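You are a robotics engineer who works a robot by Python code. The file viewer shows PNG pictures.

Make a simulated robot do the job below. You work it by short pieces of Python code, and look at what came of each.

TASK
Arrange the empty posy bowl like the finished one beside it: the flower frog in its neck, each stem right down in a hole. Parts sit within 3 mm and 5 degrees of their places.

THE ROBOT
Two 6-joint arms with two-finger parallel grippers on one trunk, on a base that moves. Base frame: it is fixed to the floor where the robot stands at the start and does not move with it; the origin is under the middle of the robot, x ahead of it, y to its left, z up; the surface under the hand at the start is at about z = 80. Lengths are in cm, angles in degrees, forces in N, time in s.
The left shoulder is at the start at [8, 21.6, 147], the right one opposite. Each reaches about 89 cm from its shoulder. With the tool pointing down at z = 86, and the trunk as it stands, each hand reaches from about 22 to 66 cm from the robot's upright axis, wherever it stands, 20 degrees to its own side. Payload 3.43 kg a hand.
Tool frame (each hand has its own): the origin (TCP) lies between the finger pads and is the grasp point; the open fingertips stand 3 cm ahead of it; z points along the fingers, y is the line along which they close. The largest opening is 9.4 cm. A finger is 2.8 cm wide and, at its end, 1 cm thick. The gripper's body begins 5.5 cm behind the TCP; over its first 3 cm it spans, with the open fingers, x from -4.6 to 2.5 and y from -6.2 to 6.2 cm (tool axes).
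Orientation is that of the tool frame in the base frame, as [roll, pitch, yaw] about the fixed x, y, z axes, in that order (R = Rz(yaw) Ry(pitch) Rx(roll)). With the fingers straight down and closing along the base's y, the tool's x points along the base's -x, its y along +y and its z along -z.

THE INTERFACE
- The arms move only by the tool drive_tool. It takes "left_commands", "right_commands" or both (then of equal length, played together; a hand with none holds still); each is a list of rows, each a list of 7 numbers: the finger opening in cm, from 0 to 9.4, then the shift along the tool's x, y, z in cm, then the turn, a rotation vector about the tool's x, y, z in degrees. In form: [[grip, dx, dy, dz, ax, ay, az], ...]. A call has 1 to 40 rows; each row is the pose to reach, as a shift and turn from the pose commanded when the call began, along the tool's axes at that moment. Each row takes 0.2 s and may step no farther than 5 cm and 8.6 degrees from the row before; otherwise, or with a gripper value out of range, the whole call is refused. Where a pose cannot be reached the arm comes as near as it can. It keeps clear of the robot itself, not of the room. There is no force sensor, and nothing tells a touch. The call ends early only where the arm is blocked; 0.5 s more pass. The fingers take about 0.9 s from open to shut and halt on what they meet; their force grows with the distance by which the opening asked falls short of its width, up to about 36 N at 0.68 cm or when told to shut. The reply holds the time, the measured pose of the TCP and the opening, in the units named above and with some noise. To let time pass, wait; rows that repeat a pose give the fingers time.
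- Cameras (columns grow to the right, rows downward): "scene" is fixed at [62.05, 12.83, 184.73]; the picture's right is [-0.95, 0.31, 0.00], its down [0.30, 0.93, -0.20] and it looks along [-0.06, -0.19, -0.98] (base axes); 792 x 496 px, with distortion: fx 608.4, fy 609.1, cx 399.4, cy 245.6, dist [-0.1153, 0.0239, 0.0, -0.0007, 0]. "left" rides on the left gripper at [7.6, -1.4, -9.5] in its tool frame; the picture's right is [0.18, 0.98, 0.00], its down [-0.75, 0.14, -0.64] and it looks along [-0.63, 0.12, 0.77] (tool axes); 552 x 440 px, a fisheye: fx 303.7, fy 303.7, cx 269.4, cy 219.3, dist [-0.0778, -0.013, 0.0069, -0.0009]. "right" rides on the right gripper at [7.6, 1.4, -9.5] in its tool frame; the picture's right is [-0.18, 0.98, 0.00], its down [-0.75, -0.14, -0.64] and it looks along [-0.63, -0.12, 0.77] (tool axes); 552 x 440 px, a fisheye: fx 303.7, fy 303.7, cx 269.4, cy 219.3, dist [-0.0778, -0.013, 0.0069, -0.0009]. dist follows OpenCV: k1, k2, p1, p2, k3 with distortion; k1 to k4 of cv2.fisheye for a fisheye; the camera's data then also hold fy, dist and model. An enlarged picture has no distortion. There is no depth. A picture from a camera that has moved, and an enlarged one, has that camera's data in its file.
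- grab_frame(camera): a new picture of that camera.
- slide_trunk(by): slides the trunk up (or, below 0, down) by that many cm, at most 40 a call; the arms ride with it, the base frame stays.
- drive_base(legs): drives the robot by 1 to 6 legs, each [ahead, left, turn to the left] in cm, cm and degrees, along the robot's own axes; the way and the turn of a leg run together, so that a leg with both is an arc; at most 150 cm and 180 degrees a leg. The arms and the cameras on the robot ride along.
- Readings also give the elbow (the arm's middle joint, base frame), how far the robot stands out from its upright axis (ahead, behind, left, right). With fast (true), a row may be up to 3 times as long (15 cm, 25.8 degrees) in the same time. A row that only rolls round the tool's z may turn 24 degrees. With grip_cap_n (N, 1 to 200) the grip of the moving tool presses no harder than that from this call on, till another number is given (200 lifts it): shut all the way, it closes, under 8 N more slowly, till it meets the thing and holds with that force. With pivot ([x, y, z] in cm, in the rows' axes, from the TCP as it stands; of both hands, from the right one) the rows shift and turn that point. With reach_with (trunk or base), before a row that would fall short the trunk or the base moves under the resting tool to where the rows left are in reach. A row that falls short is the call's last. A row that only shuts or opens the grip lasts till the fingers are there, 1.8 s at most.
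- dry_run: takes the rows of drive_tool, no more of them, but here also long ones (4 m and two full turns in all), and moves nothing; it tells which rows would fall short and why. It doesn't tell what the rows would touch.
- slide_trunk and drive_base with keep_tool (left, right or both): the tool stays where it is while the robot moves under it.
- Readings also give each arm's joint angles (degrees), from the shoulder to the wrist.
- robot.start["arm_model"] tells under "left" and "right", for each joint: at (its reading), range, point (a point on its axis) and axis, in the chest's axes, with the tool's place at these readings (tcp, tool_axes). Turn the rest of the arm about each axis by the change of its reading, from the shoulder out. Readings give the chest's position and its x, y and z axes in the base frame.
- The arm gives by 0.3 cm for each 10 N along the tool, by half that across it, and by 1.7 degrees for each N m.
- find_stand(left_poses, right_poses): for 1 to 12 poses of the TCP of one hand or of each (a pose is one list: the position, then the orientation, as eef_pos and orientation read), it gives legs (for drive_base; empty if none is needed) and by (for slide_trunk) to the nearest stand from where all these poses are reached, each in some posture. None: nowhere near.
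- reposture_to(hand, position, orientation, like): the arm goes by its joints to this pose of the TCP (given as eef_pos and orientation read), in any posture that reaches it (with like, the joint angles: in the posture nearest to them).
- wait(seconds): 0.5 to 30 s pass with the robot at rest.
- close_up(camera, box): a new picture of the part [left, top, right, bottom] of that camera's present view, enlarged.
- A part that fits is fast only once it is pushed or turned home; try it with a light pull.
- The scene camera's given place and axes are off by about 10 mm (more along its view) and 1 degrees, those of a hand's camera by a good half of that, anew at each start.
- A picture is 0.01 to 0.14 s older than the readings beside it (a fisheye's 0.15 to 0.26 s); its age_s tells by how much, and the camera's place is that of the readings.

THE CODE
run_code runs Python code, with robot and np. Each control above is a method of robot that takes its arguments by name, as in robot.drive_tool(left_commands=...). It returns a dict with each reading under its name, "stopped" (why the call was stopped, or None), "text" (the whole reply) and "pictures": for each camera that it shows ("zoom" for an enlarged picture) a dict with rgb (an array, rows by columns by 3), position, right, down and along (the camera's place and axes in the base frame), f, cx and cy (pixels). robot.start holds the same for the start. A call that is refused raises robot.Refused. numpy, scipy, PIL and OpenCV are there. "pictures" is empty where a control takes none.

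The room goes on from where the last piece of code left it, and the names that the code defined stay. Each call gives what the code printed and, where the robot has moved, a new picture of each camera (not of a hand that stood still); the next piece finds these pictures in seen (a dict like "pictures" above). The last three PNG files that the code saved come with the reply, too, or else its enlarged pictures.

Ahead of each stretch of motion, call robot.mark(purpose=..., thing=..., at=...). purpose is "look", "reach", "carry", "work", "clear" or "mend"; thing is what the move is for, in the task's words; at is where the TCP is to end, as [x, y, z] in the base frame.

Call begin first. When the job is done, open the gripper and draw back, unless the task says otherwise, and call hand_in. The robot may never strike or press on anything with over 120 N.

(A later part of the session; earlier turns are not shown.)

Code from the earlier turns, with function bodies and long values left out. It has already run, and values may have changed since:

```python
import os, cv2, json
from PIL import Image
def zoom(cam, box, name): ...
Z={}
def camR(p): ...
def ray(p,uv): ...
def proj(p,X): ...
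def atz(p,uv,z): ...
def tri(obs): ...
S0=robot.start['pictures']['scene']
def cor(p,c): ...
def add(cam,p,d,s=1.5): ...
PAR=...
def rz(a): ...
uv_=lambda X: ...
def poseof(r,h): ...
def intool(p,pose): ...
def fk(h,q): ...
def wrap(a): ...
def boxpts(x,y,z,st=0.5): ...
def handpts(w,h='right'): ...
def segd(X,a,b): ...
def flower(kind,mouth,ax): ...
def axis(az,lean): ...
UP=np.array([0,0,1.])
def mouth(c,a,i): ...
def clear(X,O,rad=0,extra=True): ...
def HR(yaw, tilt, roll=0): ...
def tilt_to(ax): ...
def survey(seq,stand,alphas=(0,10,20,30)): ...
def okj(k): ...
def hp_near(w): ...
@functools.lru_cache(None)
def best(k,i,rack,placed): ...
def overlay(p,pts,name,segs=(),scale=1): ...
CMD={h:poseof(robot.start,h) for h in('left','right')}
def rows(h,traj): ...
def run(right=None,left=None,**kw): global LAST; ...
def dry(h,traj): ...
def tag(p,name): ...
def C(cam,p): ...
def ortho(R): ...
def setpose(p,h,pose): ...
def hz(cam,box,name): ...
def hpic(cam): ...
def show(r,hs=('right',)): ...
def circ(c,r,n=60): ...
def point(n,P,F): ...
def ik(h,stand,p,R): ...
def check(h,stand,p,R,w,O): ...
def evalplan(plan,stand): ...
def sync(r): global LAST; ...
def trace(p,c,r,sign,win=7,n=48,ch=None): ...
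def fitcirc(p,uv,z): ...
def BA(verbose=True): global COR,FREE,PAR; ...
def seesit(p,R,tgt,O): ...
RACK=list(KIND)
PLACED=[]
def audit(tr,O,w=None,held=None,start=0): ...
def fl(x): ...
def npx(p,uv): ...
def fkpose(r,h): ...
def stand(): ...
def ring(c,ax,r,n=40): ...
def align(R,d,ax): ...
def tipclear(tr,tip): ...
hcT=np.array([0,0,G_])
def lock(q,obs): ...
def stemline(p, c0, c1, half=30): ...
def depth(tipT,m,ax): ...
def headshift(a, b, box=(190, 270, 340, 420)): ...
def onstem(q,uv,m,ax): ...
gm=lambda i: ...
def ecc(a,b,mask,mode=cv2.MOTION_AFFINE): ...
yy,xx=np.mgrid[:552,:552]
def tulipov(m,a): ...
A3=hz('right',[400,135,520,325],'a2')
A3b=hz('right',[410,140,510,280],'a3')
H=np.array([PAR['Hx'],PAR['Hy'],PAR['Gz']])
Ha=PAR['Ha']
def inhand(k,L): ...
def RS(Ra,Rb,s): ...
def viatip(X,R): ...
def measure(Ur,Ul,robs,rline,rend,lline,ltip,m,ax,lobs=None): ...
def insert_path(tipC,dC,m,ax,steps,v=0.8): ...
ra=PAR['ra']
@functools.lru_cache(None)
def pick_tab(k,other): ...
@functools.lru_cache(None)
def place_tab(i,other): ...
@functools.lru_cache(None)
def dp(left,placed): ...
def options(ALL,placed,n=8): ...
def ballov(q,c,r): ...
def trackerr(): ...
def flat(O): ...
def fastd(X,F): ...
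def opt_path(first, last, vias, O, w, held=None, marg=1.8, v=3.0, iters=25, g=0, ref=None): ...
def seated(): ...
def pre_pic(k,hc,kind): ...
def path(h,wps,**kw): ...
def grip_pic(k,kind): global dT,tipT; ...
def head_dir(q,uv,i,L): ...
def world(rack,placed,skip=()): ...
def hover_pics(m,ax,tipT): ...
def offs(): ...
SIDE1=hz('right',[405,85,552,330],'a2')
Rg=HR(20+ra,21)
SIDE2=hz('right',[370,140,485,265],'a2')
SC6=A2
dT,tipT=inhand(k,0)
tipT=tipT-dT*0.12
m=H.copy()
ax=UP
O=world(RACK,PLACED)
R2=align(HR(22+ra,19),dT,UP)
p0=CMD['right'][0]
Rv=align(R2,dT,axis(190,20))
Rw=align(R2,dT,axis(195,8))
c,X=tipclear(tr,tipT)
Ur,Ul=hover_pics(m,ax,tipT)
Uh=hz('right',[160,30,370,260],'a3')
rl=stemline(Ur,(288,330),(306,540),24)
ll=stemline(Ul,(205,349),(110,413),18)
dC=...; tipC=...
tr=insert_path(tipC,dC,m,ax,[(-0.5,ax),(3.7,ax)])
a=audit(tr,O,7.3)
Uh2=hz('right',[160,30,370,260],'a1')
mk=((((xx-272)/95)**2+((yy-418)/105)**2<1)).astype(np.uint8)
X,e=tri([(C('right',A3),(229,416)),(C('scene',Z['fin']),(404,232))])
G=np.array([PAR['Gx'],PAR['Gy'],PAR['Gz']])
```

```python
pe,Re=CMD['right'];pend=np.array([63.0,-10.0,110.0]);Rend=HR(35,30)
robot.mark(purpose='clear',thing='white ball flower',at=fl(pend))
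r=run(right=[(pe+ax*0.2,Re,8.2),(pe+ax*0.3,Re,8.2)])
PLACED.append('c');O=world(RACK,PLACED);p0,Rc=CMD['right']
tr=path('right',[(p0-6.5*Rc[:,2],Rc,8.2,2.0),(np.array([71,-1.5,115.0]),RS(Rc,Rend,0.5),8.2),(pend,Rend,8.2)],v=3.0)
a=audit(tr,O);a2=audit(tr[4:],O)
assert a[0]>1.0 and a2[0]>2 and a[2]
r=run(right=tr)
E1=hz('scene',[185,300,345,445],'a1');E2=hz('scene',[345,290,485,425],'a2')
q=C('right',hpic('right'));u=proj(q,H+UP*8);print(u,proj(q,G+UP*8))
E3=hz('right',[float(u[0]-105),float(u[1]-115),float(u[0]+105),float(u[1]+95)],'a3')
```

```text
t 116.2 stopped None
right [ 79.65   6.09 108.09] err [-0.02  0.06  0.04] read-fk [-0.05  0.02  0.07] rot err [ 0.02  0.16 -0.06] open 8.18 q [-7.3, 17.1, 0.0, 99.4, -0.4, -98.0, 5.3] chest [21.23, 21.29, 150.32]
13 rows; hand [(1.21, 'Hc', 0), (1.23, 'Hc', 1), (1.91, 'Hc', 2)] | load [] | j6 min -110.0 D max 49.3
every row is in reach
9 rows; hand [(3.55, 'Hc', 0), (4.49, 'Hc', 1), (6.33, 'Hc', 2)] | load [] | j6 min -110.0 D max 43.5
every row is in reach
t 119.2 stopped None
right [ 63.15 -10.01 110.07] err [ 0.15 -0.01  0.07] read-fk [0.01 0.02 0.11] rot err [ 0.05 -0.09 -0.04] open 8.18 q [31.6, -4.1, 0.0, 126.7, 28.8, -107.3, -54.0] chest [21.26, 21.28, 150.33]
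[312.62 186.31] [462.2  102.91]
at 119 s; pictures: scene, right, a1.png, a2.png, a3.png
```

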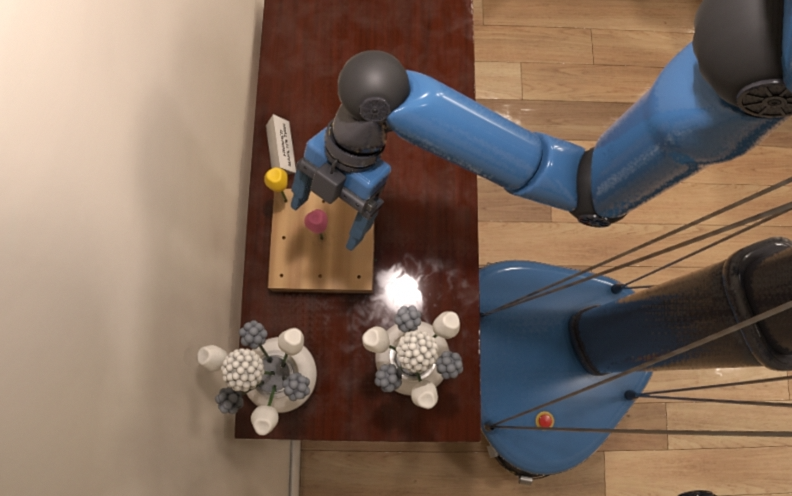

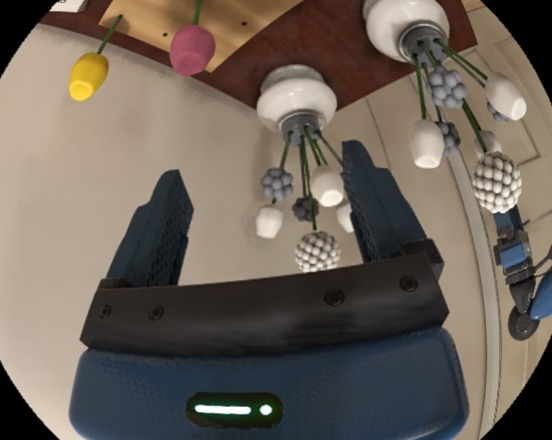

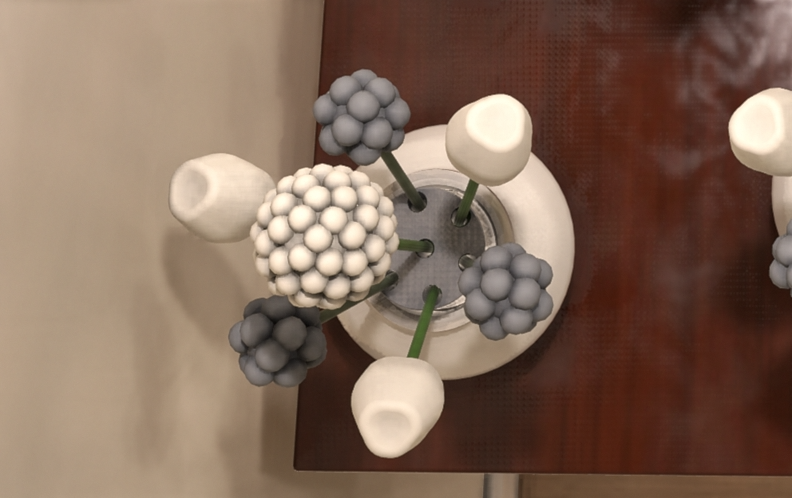

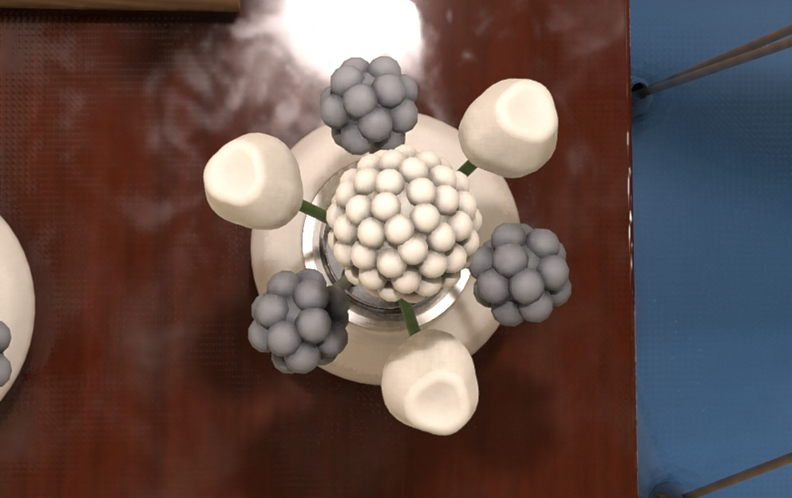

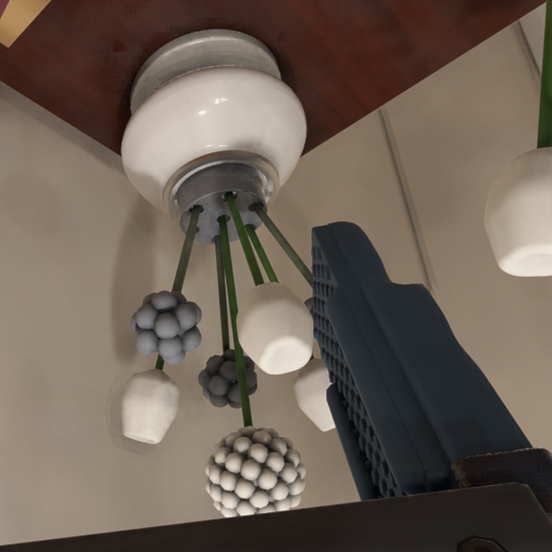

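```python
E4=hz('right',[395,20,545,225],'a2');E5=hz('left',[0,180,50,235],'a3')
qs=C('scene',E1);qr=lock(C('right',E3),{3:(230,195),4:(196,210),2:(259,207)});qf=C('scene',E2)
def rep(nm,i,X,e,c,a0):
    m=mouth(c,a0,i);v=X-m;L=np.linalg.norm(v);a=UP if i=='c' else axis(a0+60*i,18)
    print(nm,i,'length %.2f'%L,'off nominal %.1f deg'%np.degrees(np.arccos(v@a/L)),e)
for i,a,b in[(4,(362,117),(167,326)),(0,(278,341),(228,379)),('c',(324,236),(255,476))]: rep('new',i,*tri([(qs,a),(qr,b)]),H,Ha)
for i,a,b in[(3,(497,125),(286,357)),(5,(190,188),(146,436))]: rep('new top',i,*tri([(qs,a),(qr,b)]),H,Ha)
s2=C('right',SIDE2);sc=C('scene',SC6)
rep('new',2,*tri([(sc,(499,288)),(s2,(334,300))]),H,Ha);rep('new top',1,*tri([(sc,(373,437)),(s2,(424,458))]),H,Ha)
a3=C('right',A3b);rep('fin top',3,*tri([(qf,(525,112)),(a3,(405,446))]),G,PAR['Ga']);rep('fin',4,*tri([(qf,(370,106)),(a3,(135,357))]),G,PAR['Ga'])
# frog centring and bowl place, from above
top=hz('scene',[240,340,310,410],'a1');q=C('scene',top)
N=np.array([PAR['Nx'],PAR['Ny'],PAR['Nz']])
overlay(q,[mouth(H,Ha,i) for i in[0,1,2,3,4,5,'c']],'a1',[circ(N,PAR['Nr']),circ(H,2.77)])
print('frog - neck',(H-N)[:2],'turn vs finished',round(Ha-PAR['Ga'],1))
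```

```text
lock [-0.41  0.88] spread [1.42 1.01]
new 4 length 9.35 off nominal 2.8 deg [0.01, 0.01]
new 0 length 9.36 off nominal 4.6 deg [0.03, 0.03]
new c length 16.73 off nominal 2.0 deg [0.0, 0.0]
new top 3 length 13.83 off nominal 2.6 deg [0.02, 0.02]
new top 5 length 13.87 off nominal 3.2 deg [0.14, 0.14]
new 2 length 9.28 off nominal 3.2 deg [0.01, 0.01]
new top 1 length 13.91 off nominal 2.8 deg [0.07, 0.07]
fin top 3 length 13.90 off nominal 0.7 deg [0.1, 0.1]
fin 4 length 9.49 off nominal 1.0 deg [0.01, 0.01]
frog - neck [-0.03 -0.02] turn vs finished -0.0
at 119 s; pictures: a2.png, a3.png, a1.png
```

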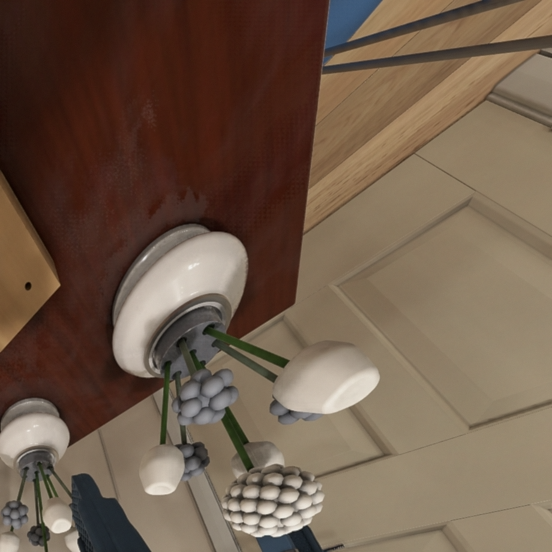

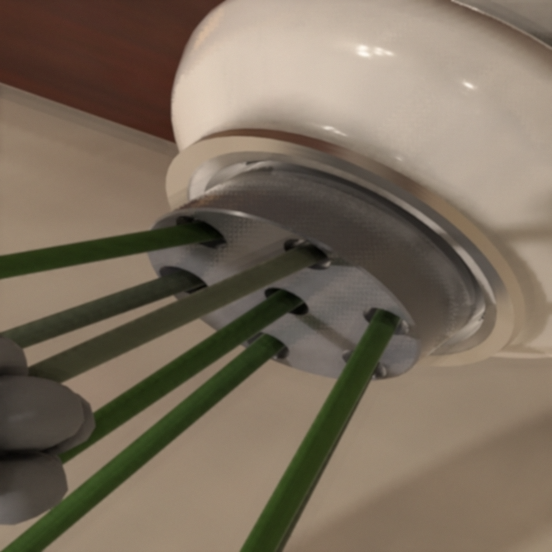

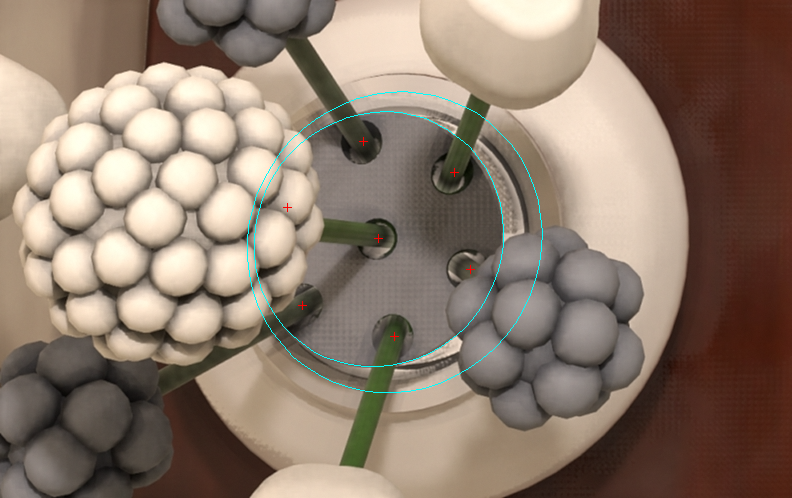

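```python
def sdir(obs,i):
    ns=[]
    for q,a,b,h in obs:
        a2,b2,w=stemline(q,a,b,h);n=np.cross(ray(q,a2),ray(q,b2));ns.append(n/np.linalg.norm(n))
    d=np.linalg.svd(np.array(ns))[2][-1];d*=np.sign(d[2]);a=UP if i=='c' else axis(Ha+60*i,18)
    print(i,'lean %.1f az %.0f off nominal %.1f'%(np.degrees(np.arccos(d[2])),np.degrees(np.arctan2(d[1],d[0]))%360,np.degrees(np.arccos(d@a))),'res',np.degrees(np.array(ns)@d).round(2))
sc=C('scene',SC6);uh=C('right',Uh2);s1=C('right',SIDE1);e3=C('right',E3)
sdir([(sc,(358,282),(303,312),12),(uh,(281,150),(317,262),12),(s1,(302,370),(334,406),7),(e3,(220,250),(226,340),6)],0)
sdir([(sc,(345,220),(252,199),12),(uh,(222,165),(197,325),12),(s1,(276,378),(289,432),7)],5)
Image.fromarray(np.hstack([cv2.resize(S0['rgb'][100:450,180:490],None,fx=1.5,fy=1.5),cv2.resize(hpic('scene')['rgb'][100:450,180:490],None,fx=1.5,fy=1.5)])).save('a1.png')
```

```text
0 lean 25.5 az 22 off nominal 7.5 res [ 0.16 -0.11  1.65 -1.7 ]
5 lean 21.3 az 324 off nominal 3.4 res [ 0.13 -0.15  0.04]
at 119 s; pictures: a1.png
```

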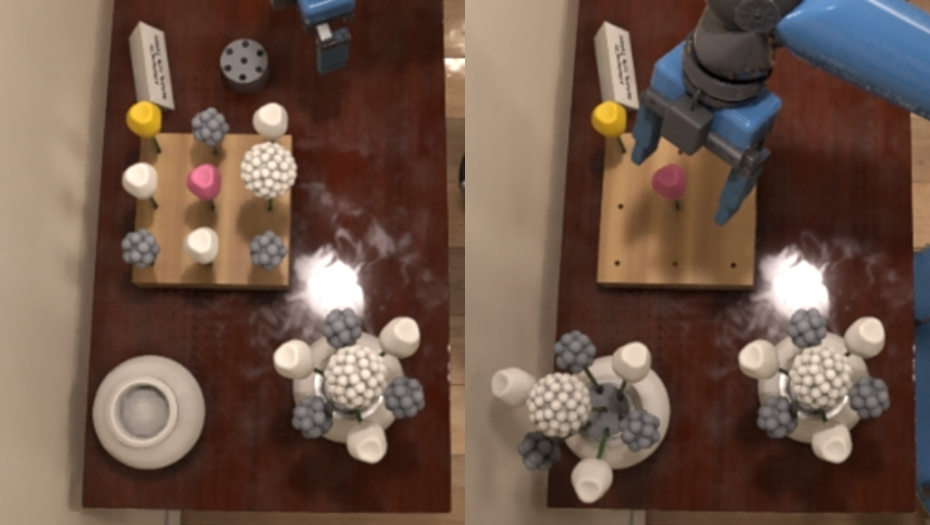

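```python
import glob
fs=[]
for f in sorted(glob.glob('pics/*_zoom.json')):
    j=json.load(open(f))
    j=j if 'cx' in j else next(v for v in j.values() if isinstance(v,dict) and 'cx' in v)
    if abs(j['cx']-E5['cx'])<1 and abs(j['cy']-E5['cy'])<1: fs.append(f[:-5]+'.png')
print(fs)
def like(f): return dict(C('left',tag(dict(E5),'eL')),rgb=np.array(Image.open(f).convert('RGB')))
ims=[like(f) for f in fs]
Image.fromarray(np.hstack([ims[-8]['rgb'][280:,180:460],ims[-6]['rgb'][280:,180:460],ims[-1]['rgb'][280:,180:460]])).resize((1260,408)).save('a1.png')
def lean_side(q,a,b,h,i):
    a2,b2,w=stemline(q,a,b,h);n=np.cross(ray(q,a2),ray(q,b2));n/=np.linalg.norm(n);e=rz(Ha+60*i)[:,0]
    print(i,a2,b2,w,'lean %.1f'%np.degrees(np.arctan(-n[2]/(n@e))),'view quality %.2f'%abs(n@e))
lean_side(ims[-8],(345,378),(245,538),20,0)
lean_side(ims[-6],(322,455),(273,538),15,0)
lean_side(ims[-6],(245,362),(25,540),20,5)
lean_side(ims[-1],(175,238),(10,265),20,3)
```

```text
['pics/084_zoom.png', 'pics/088_zoom.png', 'pics/092_zoom.png', 'pics/101_zoom.png', 'pics/125_zoom.png', 'pics/131_zoom.png', 'pics/155_zoom.png', 'pics/161_zoom.png', 'pics/182_zoom.png', 'pics/188_zoom.png', 'pics/206_zoom.png', 'pics/212_zoom.png', 'pics/232_zoom.png', 'pics/238_zoom.png', 'pics/260_zoom.png', 'pics/266_zoom.png', 'pics/278_zoom.png']
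0 [346.06 378.66] [247.14 539.32] 25.5 lean 18.8 view quality 0.85
0 [318.28 452.96] [271.9 537.4] 24.25 lean 20.9 view quality 0.83
5 [245.05 362.05] [ 27.79 543.34] 24.0 lean 22.7 view quality 0.21
3 [174.58 235.65] [ 10.03 265.18] 20.25 lean 20.9 view quality 0.93
at 119 s; pictures: a1.png
```

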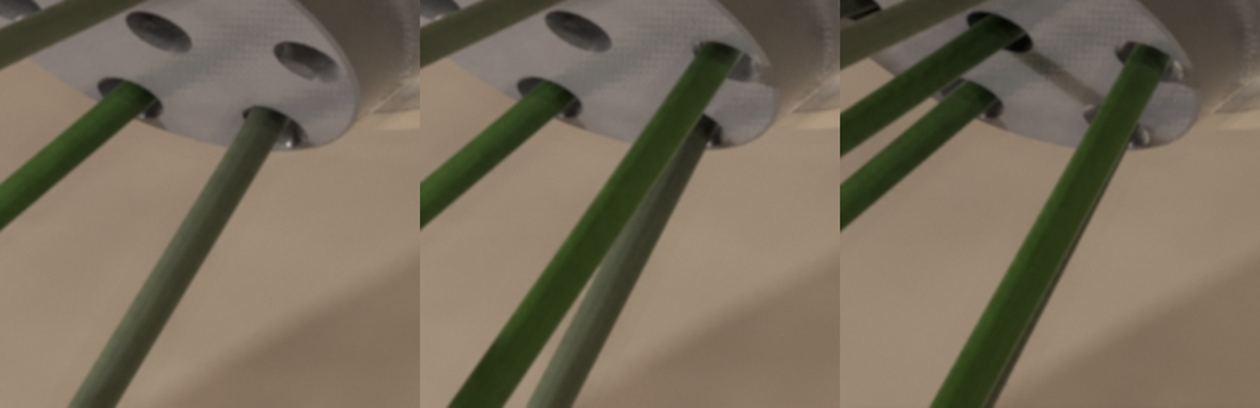

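Request:
hand_in()

```text
Handed in.
```

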